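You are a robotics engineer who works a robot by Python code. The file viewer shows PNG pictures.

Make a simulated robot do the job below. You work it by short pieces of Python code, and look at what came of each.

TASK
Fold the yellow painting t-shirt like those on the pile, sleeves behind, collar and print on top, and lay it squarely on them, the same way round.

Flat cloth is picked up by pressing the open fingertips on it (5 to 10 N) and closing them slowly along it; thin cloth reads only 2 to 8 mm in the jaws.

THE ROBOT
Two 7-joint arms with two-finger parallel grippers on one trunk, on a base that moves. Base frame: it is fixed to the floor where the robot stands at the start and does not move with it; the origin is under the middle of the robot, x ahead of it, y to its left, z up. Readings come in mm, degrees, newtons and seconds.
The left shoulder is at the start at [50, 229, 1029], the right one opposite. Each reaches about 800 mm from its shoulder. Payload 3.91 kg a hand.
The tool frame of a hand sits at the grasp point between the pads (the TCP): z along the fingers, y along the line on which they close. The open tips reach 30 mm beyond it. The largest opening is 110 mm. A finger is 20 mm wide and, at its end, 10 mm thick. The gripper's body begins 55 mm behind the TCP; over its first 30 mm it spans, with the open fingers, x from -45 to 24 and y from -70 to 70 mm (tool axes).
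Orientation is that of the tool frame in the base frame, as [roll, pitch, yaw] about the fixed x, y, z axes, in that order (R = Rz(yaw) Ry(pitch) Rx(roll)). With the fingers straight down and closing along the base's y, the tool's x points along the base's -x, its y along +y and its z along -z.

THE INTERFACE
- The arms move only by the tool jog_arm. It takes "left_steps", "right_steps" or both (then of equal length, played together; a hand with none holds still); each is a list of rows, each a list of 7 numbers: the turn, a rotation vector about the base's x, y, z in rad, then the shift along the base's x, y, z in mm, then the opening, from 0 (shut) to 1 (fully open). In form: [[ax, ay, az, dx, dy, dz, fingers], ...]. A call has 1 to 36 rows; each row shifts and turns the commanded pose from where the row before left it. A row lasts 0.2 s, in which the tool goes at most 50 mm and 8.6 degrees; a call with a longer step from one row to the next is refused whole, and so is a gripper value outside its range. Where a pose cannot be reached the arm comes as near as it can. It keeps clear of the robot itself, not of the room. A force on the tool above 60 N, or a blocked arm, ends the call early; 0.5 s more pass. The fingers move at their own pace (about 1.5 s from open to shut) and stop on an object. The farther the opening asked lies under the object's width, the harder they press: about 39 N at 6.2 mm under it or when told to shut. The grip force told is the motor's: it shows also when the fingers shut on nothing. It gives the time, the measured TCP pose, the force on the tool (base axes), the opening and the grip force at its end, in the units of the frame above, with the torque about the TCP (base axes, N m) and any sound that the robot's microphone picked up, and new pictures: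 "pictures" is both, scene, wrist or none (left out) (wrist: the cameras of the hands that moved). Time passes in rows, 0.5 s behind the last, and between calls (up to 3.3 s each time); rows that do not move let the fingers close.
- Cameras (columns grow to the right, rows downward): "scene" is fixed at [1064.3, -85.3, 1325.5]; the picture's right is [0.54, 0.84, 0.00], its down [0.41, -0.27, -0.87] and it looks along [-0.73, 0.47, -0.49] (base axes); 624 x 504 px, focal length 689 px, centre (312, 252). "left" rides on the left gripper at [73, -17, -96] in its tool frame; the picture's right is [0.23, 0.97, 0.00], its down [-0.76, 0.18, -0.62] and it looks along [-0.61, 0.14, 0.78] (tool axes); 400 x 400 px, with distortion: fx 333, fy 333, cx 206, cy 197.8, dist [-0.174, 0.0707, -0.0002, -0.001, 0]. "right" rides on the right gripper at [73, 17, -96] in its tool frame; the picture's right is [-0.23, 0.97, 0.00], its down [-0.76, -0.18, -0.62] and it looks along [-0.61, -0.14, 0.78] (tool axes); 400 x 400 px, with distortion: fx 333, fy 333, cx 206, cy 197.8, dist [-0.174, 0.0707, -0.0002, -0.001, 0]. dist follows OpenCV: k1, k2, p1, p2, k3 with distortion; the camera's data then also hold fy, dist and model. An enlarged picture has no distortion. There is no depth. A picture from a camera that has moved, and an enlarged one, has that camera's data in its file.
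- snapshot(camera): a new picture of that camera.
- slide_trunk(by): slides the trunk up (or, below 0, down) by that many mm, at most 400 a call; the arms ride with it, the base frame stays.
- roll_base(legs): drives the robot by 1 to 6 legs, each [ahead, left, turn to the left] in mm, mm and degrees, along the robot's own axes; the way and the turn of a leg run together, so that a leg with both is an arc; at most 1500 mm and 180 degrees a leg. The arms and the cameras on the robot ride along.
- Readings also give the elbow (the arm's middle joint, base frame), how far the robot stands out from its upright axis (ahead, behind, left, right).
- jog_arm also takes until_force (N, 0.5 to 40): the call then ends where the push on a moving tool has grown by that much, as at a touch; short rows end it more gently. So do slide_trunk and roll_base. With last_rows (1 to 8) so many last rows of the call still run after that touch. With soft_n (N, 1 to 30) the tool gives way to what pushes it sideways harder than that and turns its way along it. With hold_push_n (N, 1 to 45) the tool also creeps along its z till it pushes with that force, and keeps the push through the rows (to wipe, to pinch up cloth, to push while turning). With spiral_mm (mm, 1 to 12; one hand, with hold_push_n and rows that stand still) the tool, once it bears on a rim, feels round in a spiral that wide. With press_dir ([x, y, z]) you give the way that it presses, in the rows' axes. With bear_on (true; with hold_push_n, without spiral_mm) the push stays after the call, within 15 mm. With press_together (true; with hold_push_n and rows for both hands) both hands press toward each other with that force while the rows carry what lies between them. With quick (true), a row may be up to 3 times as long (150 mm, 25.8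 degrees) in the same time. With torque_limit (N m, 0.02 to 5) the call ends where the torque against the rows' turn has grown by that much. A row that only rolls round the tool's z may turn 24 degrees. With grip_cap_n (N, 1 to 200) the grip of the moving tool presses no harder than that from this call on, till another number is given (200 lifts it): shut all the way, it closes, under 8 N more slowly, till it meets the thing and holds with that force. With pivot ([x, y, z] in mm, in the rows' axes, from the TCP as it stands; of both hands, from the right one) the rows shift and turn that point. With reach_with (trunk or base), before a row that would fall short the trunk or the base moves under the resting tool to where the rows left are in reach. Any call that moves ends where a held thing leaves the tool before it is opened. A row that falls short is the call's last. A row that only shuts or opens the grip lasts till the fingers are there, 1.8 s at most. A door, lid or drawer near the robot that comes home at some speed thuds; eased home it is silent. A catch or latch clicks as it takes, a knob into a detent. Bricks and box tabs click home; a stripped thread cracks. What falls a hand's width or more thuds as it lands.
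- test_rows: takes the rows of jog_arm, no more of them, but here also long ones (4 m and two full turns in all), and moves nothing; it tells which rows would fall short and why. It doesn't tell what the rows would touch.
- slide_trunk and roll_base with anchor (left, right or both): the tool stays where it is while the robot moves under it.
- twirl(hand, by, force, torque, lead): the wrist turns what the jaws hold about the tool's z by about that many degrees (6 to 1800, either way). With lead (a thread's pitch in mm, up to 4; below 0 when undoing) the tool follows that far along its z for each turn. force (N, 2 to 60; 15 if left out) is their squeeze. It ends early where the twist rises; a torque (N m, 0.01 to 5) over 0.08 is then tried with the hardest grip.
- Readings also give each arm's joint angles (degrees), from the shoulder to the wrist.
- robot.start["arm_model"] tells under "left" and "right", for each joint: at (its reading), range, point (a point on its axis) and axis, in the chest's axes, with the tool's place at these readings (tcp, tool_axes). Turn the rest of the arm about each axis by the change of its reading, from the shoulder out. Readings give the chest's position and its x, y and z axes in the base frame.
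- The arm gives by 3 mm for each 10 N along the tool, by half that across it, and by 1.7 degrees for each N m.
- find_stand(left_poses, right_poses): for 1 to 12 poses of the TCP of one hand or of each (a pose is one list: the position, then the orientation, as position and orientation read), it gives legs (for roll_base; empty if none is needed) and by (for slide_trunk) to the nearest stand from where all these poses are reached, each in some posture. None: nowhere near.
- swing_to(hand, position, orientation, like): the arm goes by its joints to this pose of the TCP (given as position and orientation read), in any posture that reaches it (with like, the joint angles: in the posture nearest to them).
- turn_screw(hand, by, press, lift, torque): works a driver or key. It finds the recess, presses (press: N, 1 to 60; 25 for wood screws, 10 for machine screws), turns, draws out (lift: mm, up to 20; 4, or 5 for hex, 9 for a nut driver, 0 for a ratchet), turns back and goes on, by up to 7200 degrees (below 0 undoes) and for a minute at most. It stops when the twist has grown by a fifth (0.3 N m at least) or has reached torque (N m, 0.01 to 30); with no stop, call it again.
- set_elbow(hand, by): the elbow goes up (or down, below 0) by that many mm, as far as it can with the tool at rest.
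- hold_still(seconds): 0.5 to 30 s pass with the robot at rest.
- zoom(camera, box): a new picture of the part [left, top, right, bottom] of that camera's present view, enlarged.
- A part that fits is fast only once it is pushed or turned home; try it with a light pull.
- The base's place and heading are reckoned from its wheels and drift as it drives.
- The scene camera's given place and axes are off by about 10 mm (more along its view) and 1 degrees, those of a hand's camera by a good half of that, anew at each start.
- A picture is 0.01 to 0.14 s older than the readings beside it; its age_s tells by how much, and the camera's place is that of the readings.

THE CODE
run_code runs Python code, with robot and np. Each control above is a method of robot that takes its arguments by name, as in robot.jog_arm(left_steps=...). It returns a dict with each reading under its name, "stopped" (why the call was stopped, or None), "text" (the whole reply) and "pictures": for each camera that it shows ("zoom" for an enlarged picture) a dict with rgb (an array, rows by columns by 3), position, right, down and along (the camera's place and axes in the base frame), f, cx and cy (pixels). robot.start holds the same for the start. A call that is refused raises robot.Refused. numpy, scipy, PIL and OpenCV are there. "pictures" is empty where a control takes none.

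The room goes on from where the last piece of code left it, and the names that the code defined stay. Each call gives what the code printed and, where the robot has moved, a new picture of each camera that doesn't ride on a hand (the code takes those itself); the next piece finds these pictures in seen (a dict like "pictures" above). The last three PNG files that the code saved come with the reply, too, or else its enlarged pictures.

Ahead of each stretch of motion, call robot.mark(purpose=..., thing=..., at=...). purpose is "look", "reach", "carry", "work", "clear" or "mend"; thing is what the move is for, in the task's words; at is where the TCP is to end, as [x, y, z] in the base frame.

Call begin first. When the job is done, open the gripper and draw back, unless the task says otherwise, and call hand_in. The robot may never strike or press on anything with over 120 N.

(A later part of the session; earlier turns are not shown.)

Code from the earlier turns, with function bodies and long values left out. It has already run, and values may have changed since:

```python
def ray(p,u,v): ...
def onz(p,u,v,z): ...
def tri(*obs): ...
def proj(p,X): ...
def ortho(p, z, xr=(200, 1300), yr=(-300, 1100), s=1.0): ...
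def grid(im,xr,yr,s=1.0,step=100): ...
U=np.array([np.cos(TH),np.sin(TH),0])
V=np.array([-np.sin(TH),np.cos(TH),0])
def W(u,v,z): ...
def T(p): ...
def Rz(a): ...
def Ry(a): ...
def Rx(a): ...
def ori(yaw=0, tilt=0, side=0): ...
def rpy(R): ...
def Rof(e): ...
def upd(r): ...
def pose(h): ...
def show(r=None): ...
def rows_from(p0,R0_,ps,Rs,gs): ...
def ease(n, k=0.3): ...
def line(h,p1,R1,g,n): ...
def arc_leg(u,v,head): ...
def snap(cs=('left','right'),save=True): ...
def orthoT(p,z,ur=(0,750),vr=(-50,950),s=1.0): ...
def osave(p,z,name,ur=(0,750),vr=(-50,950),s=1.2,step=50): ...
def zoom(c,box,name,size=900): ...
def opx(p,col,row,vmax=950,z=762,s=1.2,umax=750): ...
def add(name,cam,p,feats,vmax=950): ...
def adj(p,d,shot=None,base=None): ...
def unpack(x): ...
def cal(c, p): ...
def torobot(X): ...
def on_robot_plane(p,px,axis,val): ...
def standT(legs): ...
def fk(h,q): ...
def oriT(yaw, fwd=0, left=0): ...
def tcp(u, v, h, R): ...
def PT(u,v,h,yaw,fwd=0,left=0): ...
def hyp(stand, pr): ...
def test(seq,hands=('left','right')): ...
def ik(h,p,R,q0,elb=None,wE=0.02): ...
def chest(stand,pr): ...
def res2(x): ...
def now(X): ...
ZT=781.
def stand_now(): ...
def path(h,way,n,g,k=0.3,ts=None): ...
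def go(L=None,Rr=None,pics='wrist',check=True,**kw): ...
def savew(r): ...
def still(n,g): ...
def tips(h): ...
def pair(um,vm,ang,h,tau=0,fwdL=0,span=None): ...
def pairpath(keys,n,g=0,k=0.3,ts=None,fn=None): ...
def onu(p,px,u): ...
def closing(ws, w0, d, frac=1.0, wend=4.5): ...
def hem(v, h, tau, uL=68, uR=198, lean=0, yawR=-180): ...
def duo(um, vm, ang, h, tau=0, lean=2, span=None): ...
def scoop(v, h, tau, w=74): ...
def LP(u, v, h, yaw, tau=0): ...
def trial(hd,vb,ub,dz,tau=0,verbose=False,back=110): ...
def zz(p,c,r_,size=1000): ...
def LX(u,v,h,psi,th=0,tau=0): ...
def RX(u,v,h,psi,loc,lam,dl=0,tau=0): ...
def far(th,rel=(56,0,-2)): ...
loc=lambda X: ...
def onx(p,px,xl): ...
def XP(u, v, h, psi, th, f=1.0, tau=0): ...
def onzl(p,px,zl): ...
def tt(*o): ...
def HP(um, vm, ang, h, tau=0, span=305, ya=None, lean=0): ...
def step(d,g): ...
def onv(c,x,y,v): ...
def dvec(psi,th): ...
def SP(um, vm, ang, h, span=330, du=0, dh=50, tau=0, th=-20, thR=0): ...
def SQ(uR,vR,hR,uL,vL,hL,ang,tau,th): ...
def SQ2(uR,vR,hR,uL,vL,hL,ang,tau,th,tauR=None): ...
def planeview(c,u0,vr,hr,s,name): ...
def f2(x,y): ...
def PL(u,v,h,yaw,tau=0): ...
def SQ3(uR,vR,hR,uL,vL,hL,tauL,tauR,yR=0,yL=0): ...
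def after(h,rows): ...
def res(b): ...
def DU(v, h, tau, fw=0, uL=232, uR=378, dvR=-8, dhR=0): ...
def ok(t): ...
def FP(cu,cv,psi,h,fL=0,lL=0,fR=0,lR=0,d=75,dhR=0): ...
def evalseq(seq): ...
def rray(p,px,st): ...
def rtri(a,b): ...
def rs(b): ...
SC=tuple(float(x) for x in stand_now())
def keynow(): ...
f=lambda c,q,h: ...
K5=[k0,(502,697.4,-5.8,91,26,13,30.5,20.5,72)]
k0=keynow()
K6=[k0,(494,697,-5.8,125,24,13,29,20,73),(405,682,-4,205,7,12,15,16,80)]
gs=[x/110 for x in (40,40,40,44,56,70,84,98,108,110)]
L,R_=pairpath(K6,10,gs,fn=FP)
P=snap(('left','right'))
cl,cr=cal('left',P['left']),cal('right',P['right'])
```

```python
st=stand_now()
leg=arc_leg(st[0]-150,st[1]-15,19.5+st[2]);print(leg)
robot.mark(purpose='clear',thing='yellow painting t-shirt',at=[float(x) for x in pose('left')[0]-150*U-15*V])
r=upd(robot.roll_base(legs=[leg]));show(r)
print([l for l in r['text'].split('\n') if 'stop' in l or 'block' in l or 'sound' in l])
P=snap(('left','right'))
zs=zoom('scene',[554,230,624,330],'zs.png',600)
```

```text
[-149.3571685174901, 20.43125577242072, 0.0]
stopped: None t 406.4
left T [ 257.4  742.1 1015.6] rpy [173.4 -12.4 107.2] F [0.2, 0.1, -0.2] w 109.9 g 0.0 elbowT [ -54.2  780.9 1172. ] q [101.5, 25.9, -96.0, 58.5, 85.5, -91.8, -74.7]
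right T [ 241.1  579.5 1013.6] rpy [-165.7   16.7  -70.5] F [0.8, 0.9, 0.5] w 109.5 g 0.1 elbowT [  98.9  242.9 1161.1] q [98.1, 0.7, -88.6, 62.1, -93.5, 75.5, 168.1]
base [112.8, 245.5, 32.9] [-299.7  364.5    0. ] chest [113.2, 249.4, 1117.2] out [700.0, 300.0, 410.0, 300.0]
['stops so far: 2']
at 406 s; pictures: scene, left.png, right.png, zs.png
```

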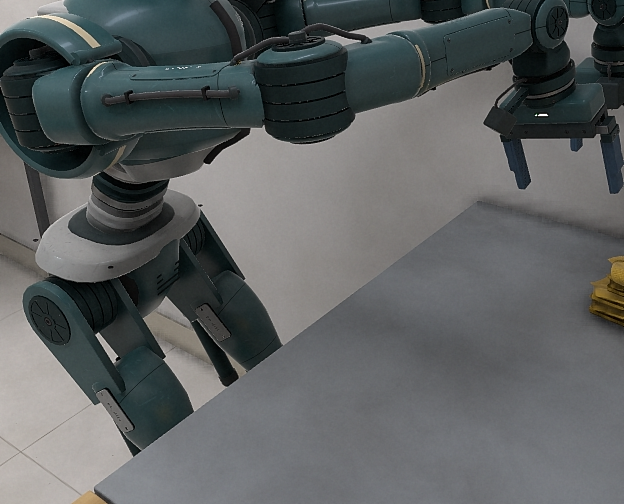

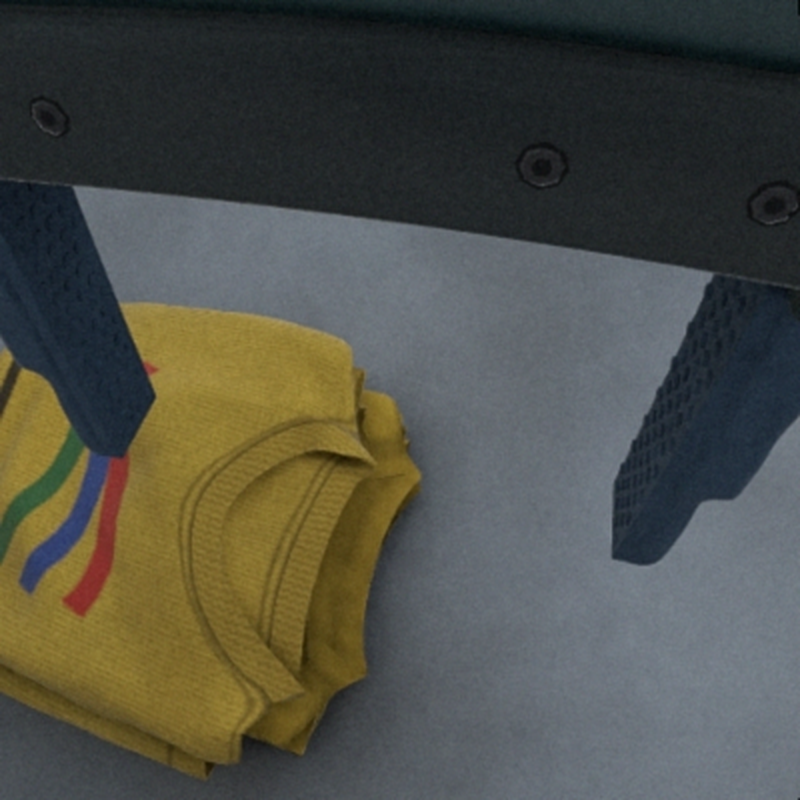

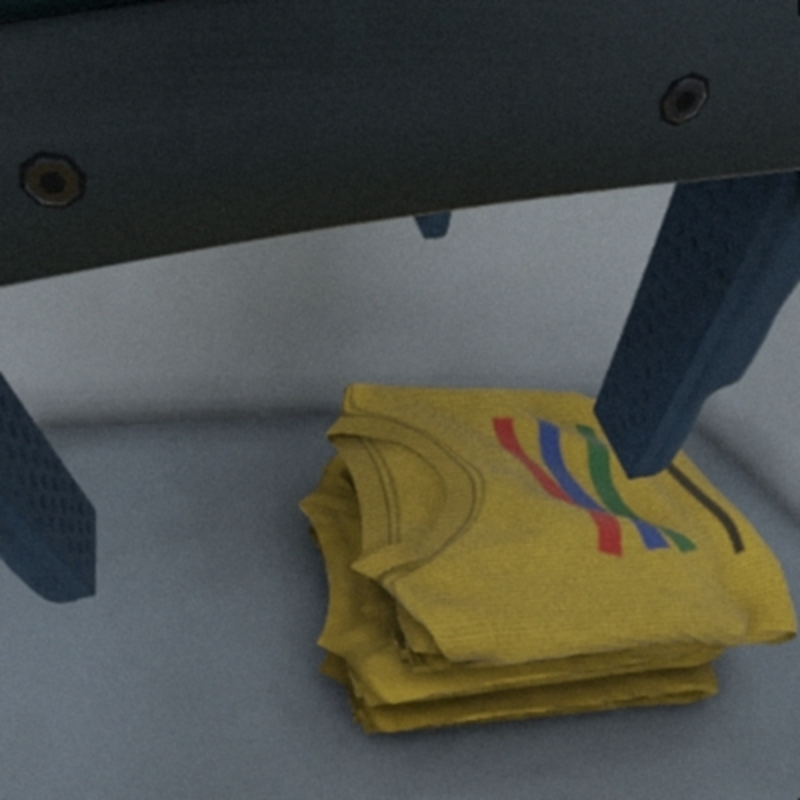

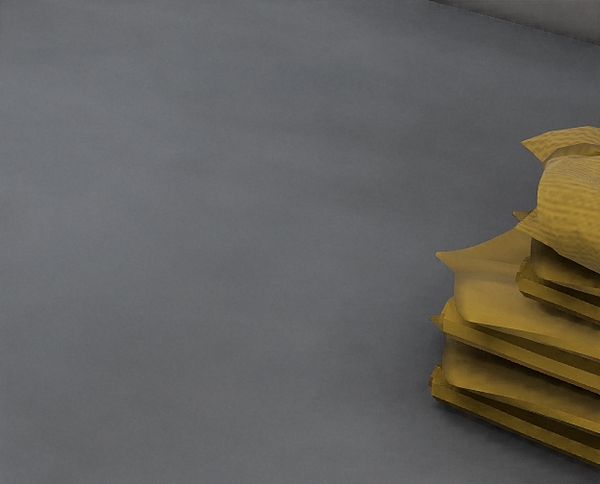

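```python
zr=zoom('right',[0,20,260,230],'zr.png',1100)
zl=zoom('left',[170,0,400,270],'zl.png',800)
cs=cal('scene',robot.snapshot(camera='scene')['pictures']['scene'])
# same corner of the top shirt in the fixed camera, before and after (900 px zoom of [484,180,624,340])
g=lambda x,y,h: T(onz(cs,484+x*140/900,180+y*140/900,ZT+h))[:2]
for n,a,b,h in [('top',(767,468),(822,487),44),('second',(738,524),(750,529),25),('bottom',(734,590),(741,592),6)]:
    print(n,(g(*b,h)-g(*a,h)).round(1))
```

```text
top [13.4 -1.2]
second [ 3.1 -0.6]
bottom [1.7 0.1]
at 406 s; pictures: zr.png, zl.png
```

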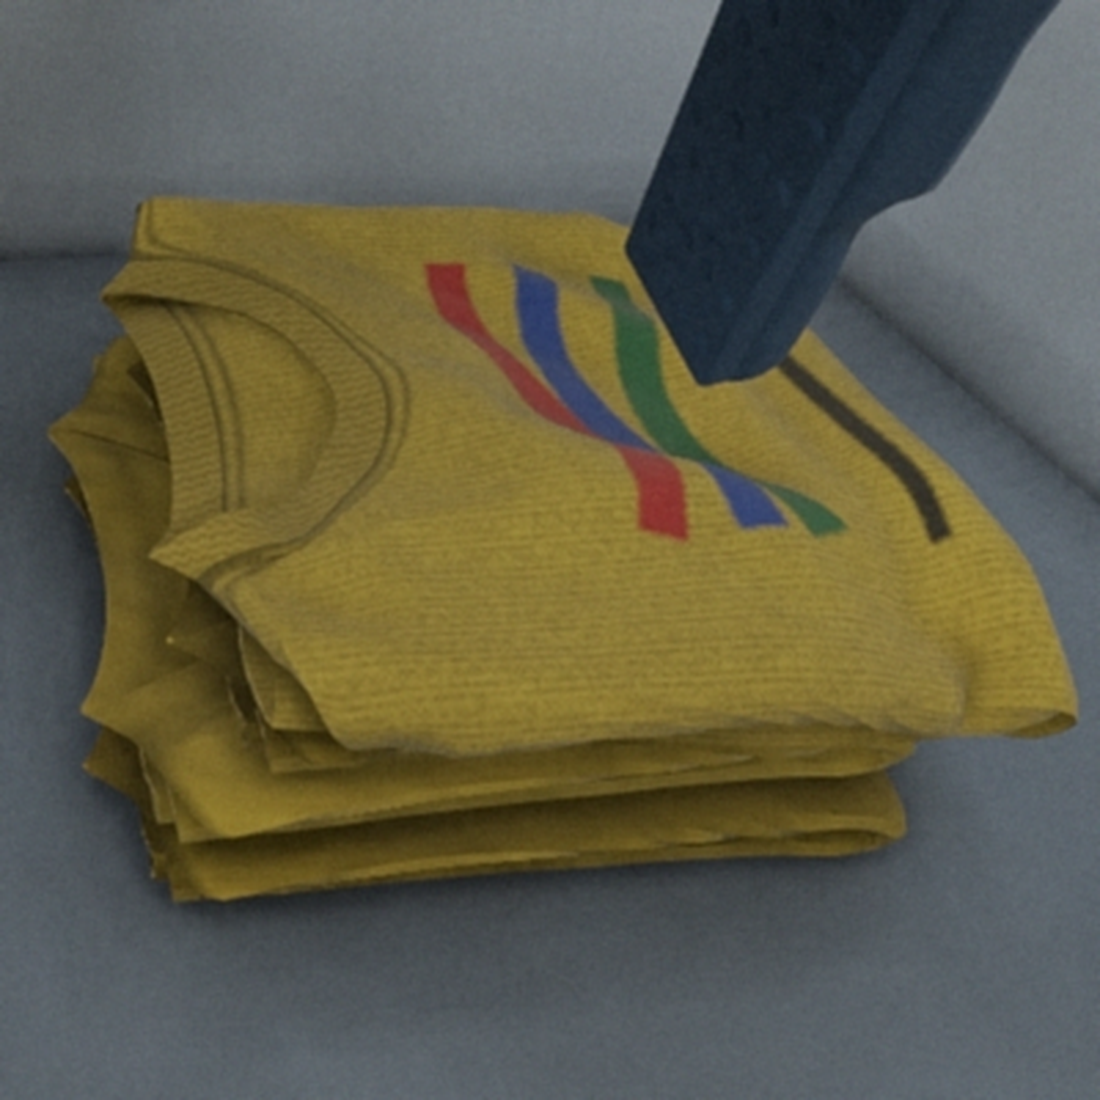

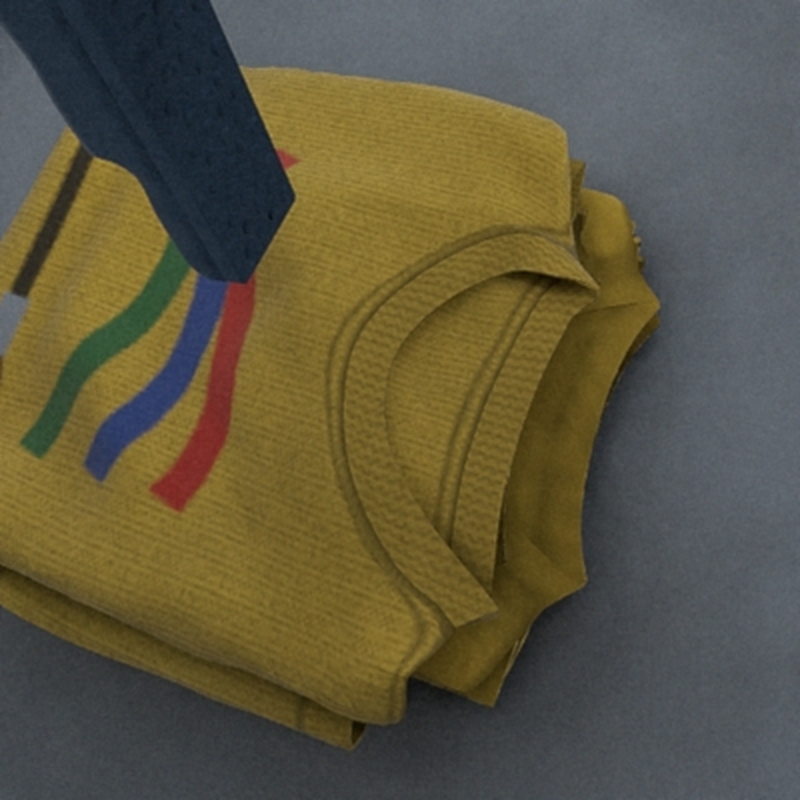

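Request:
hand_in()

```text
Handed in.
```

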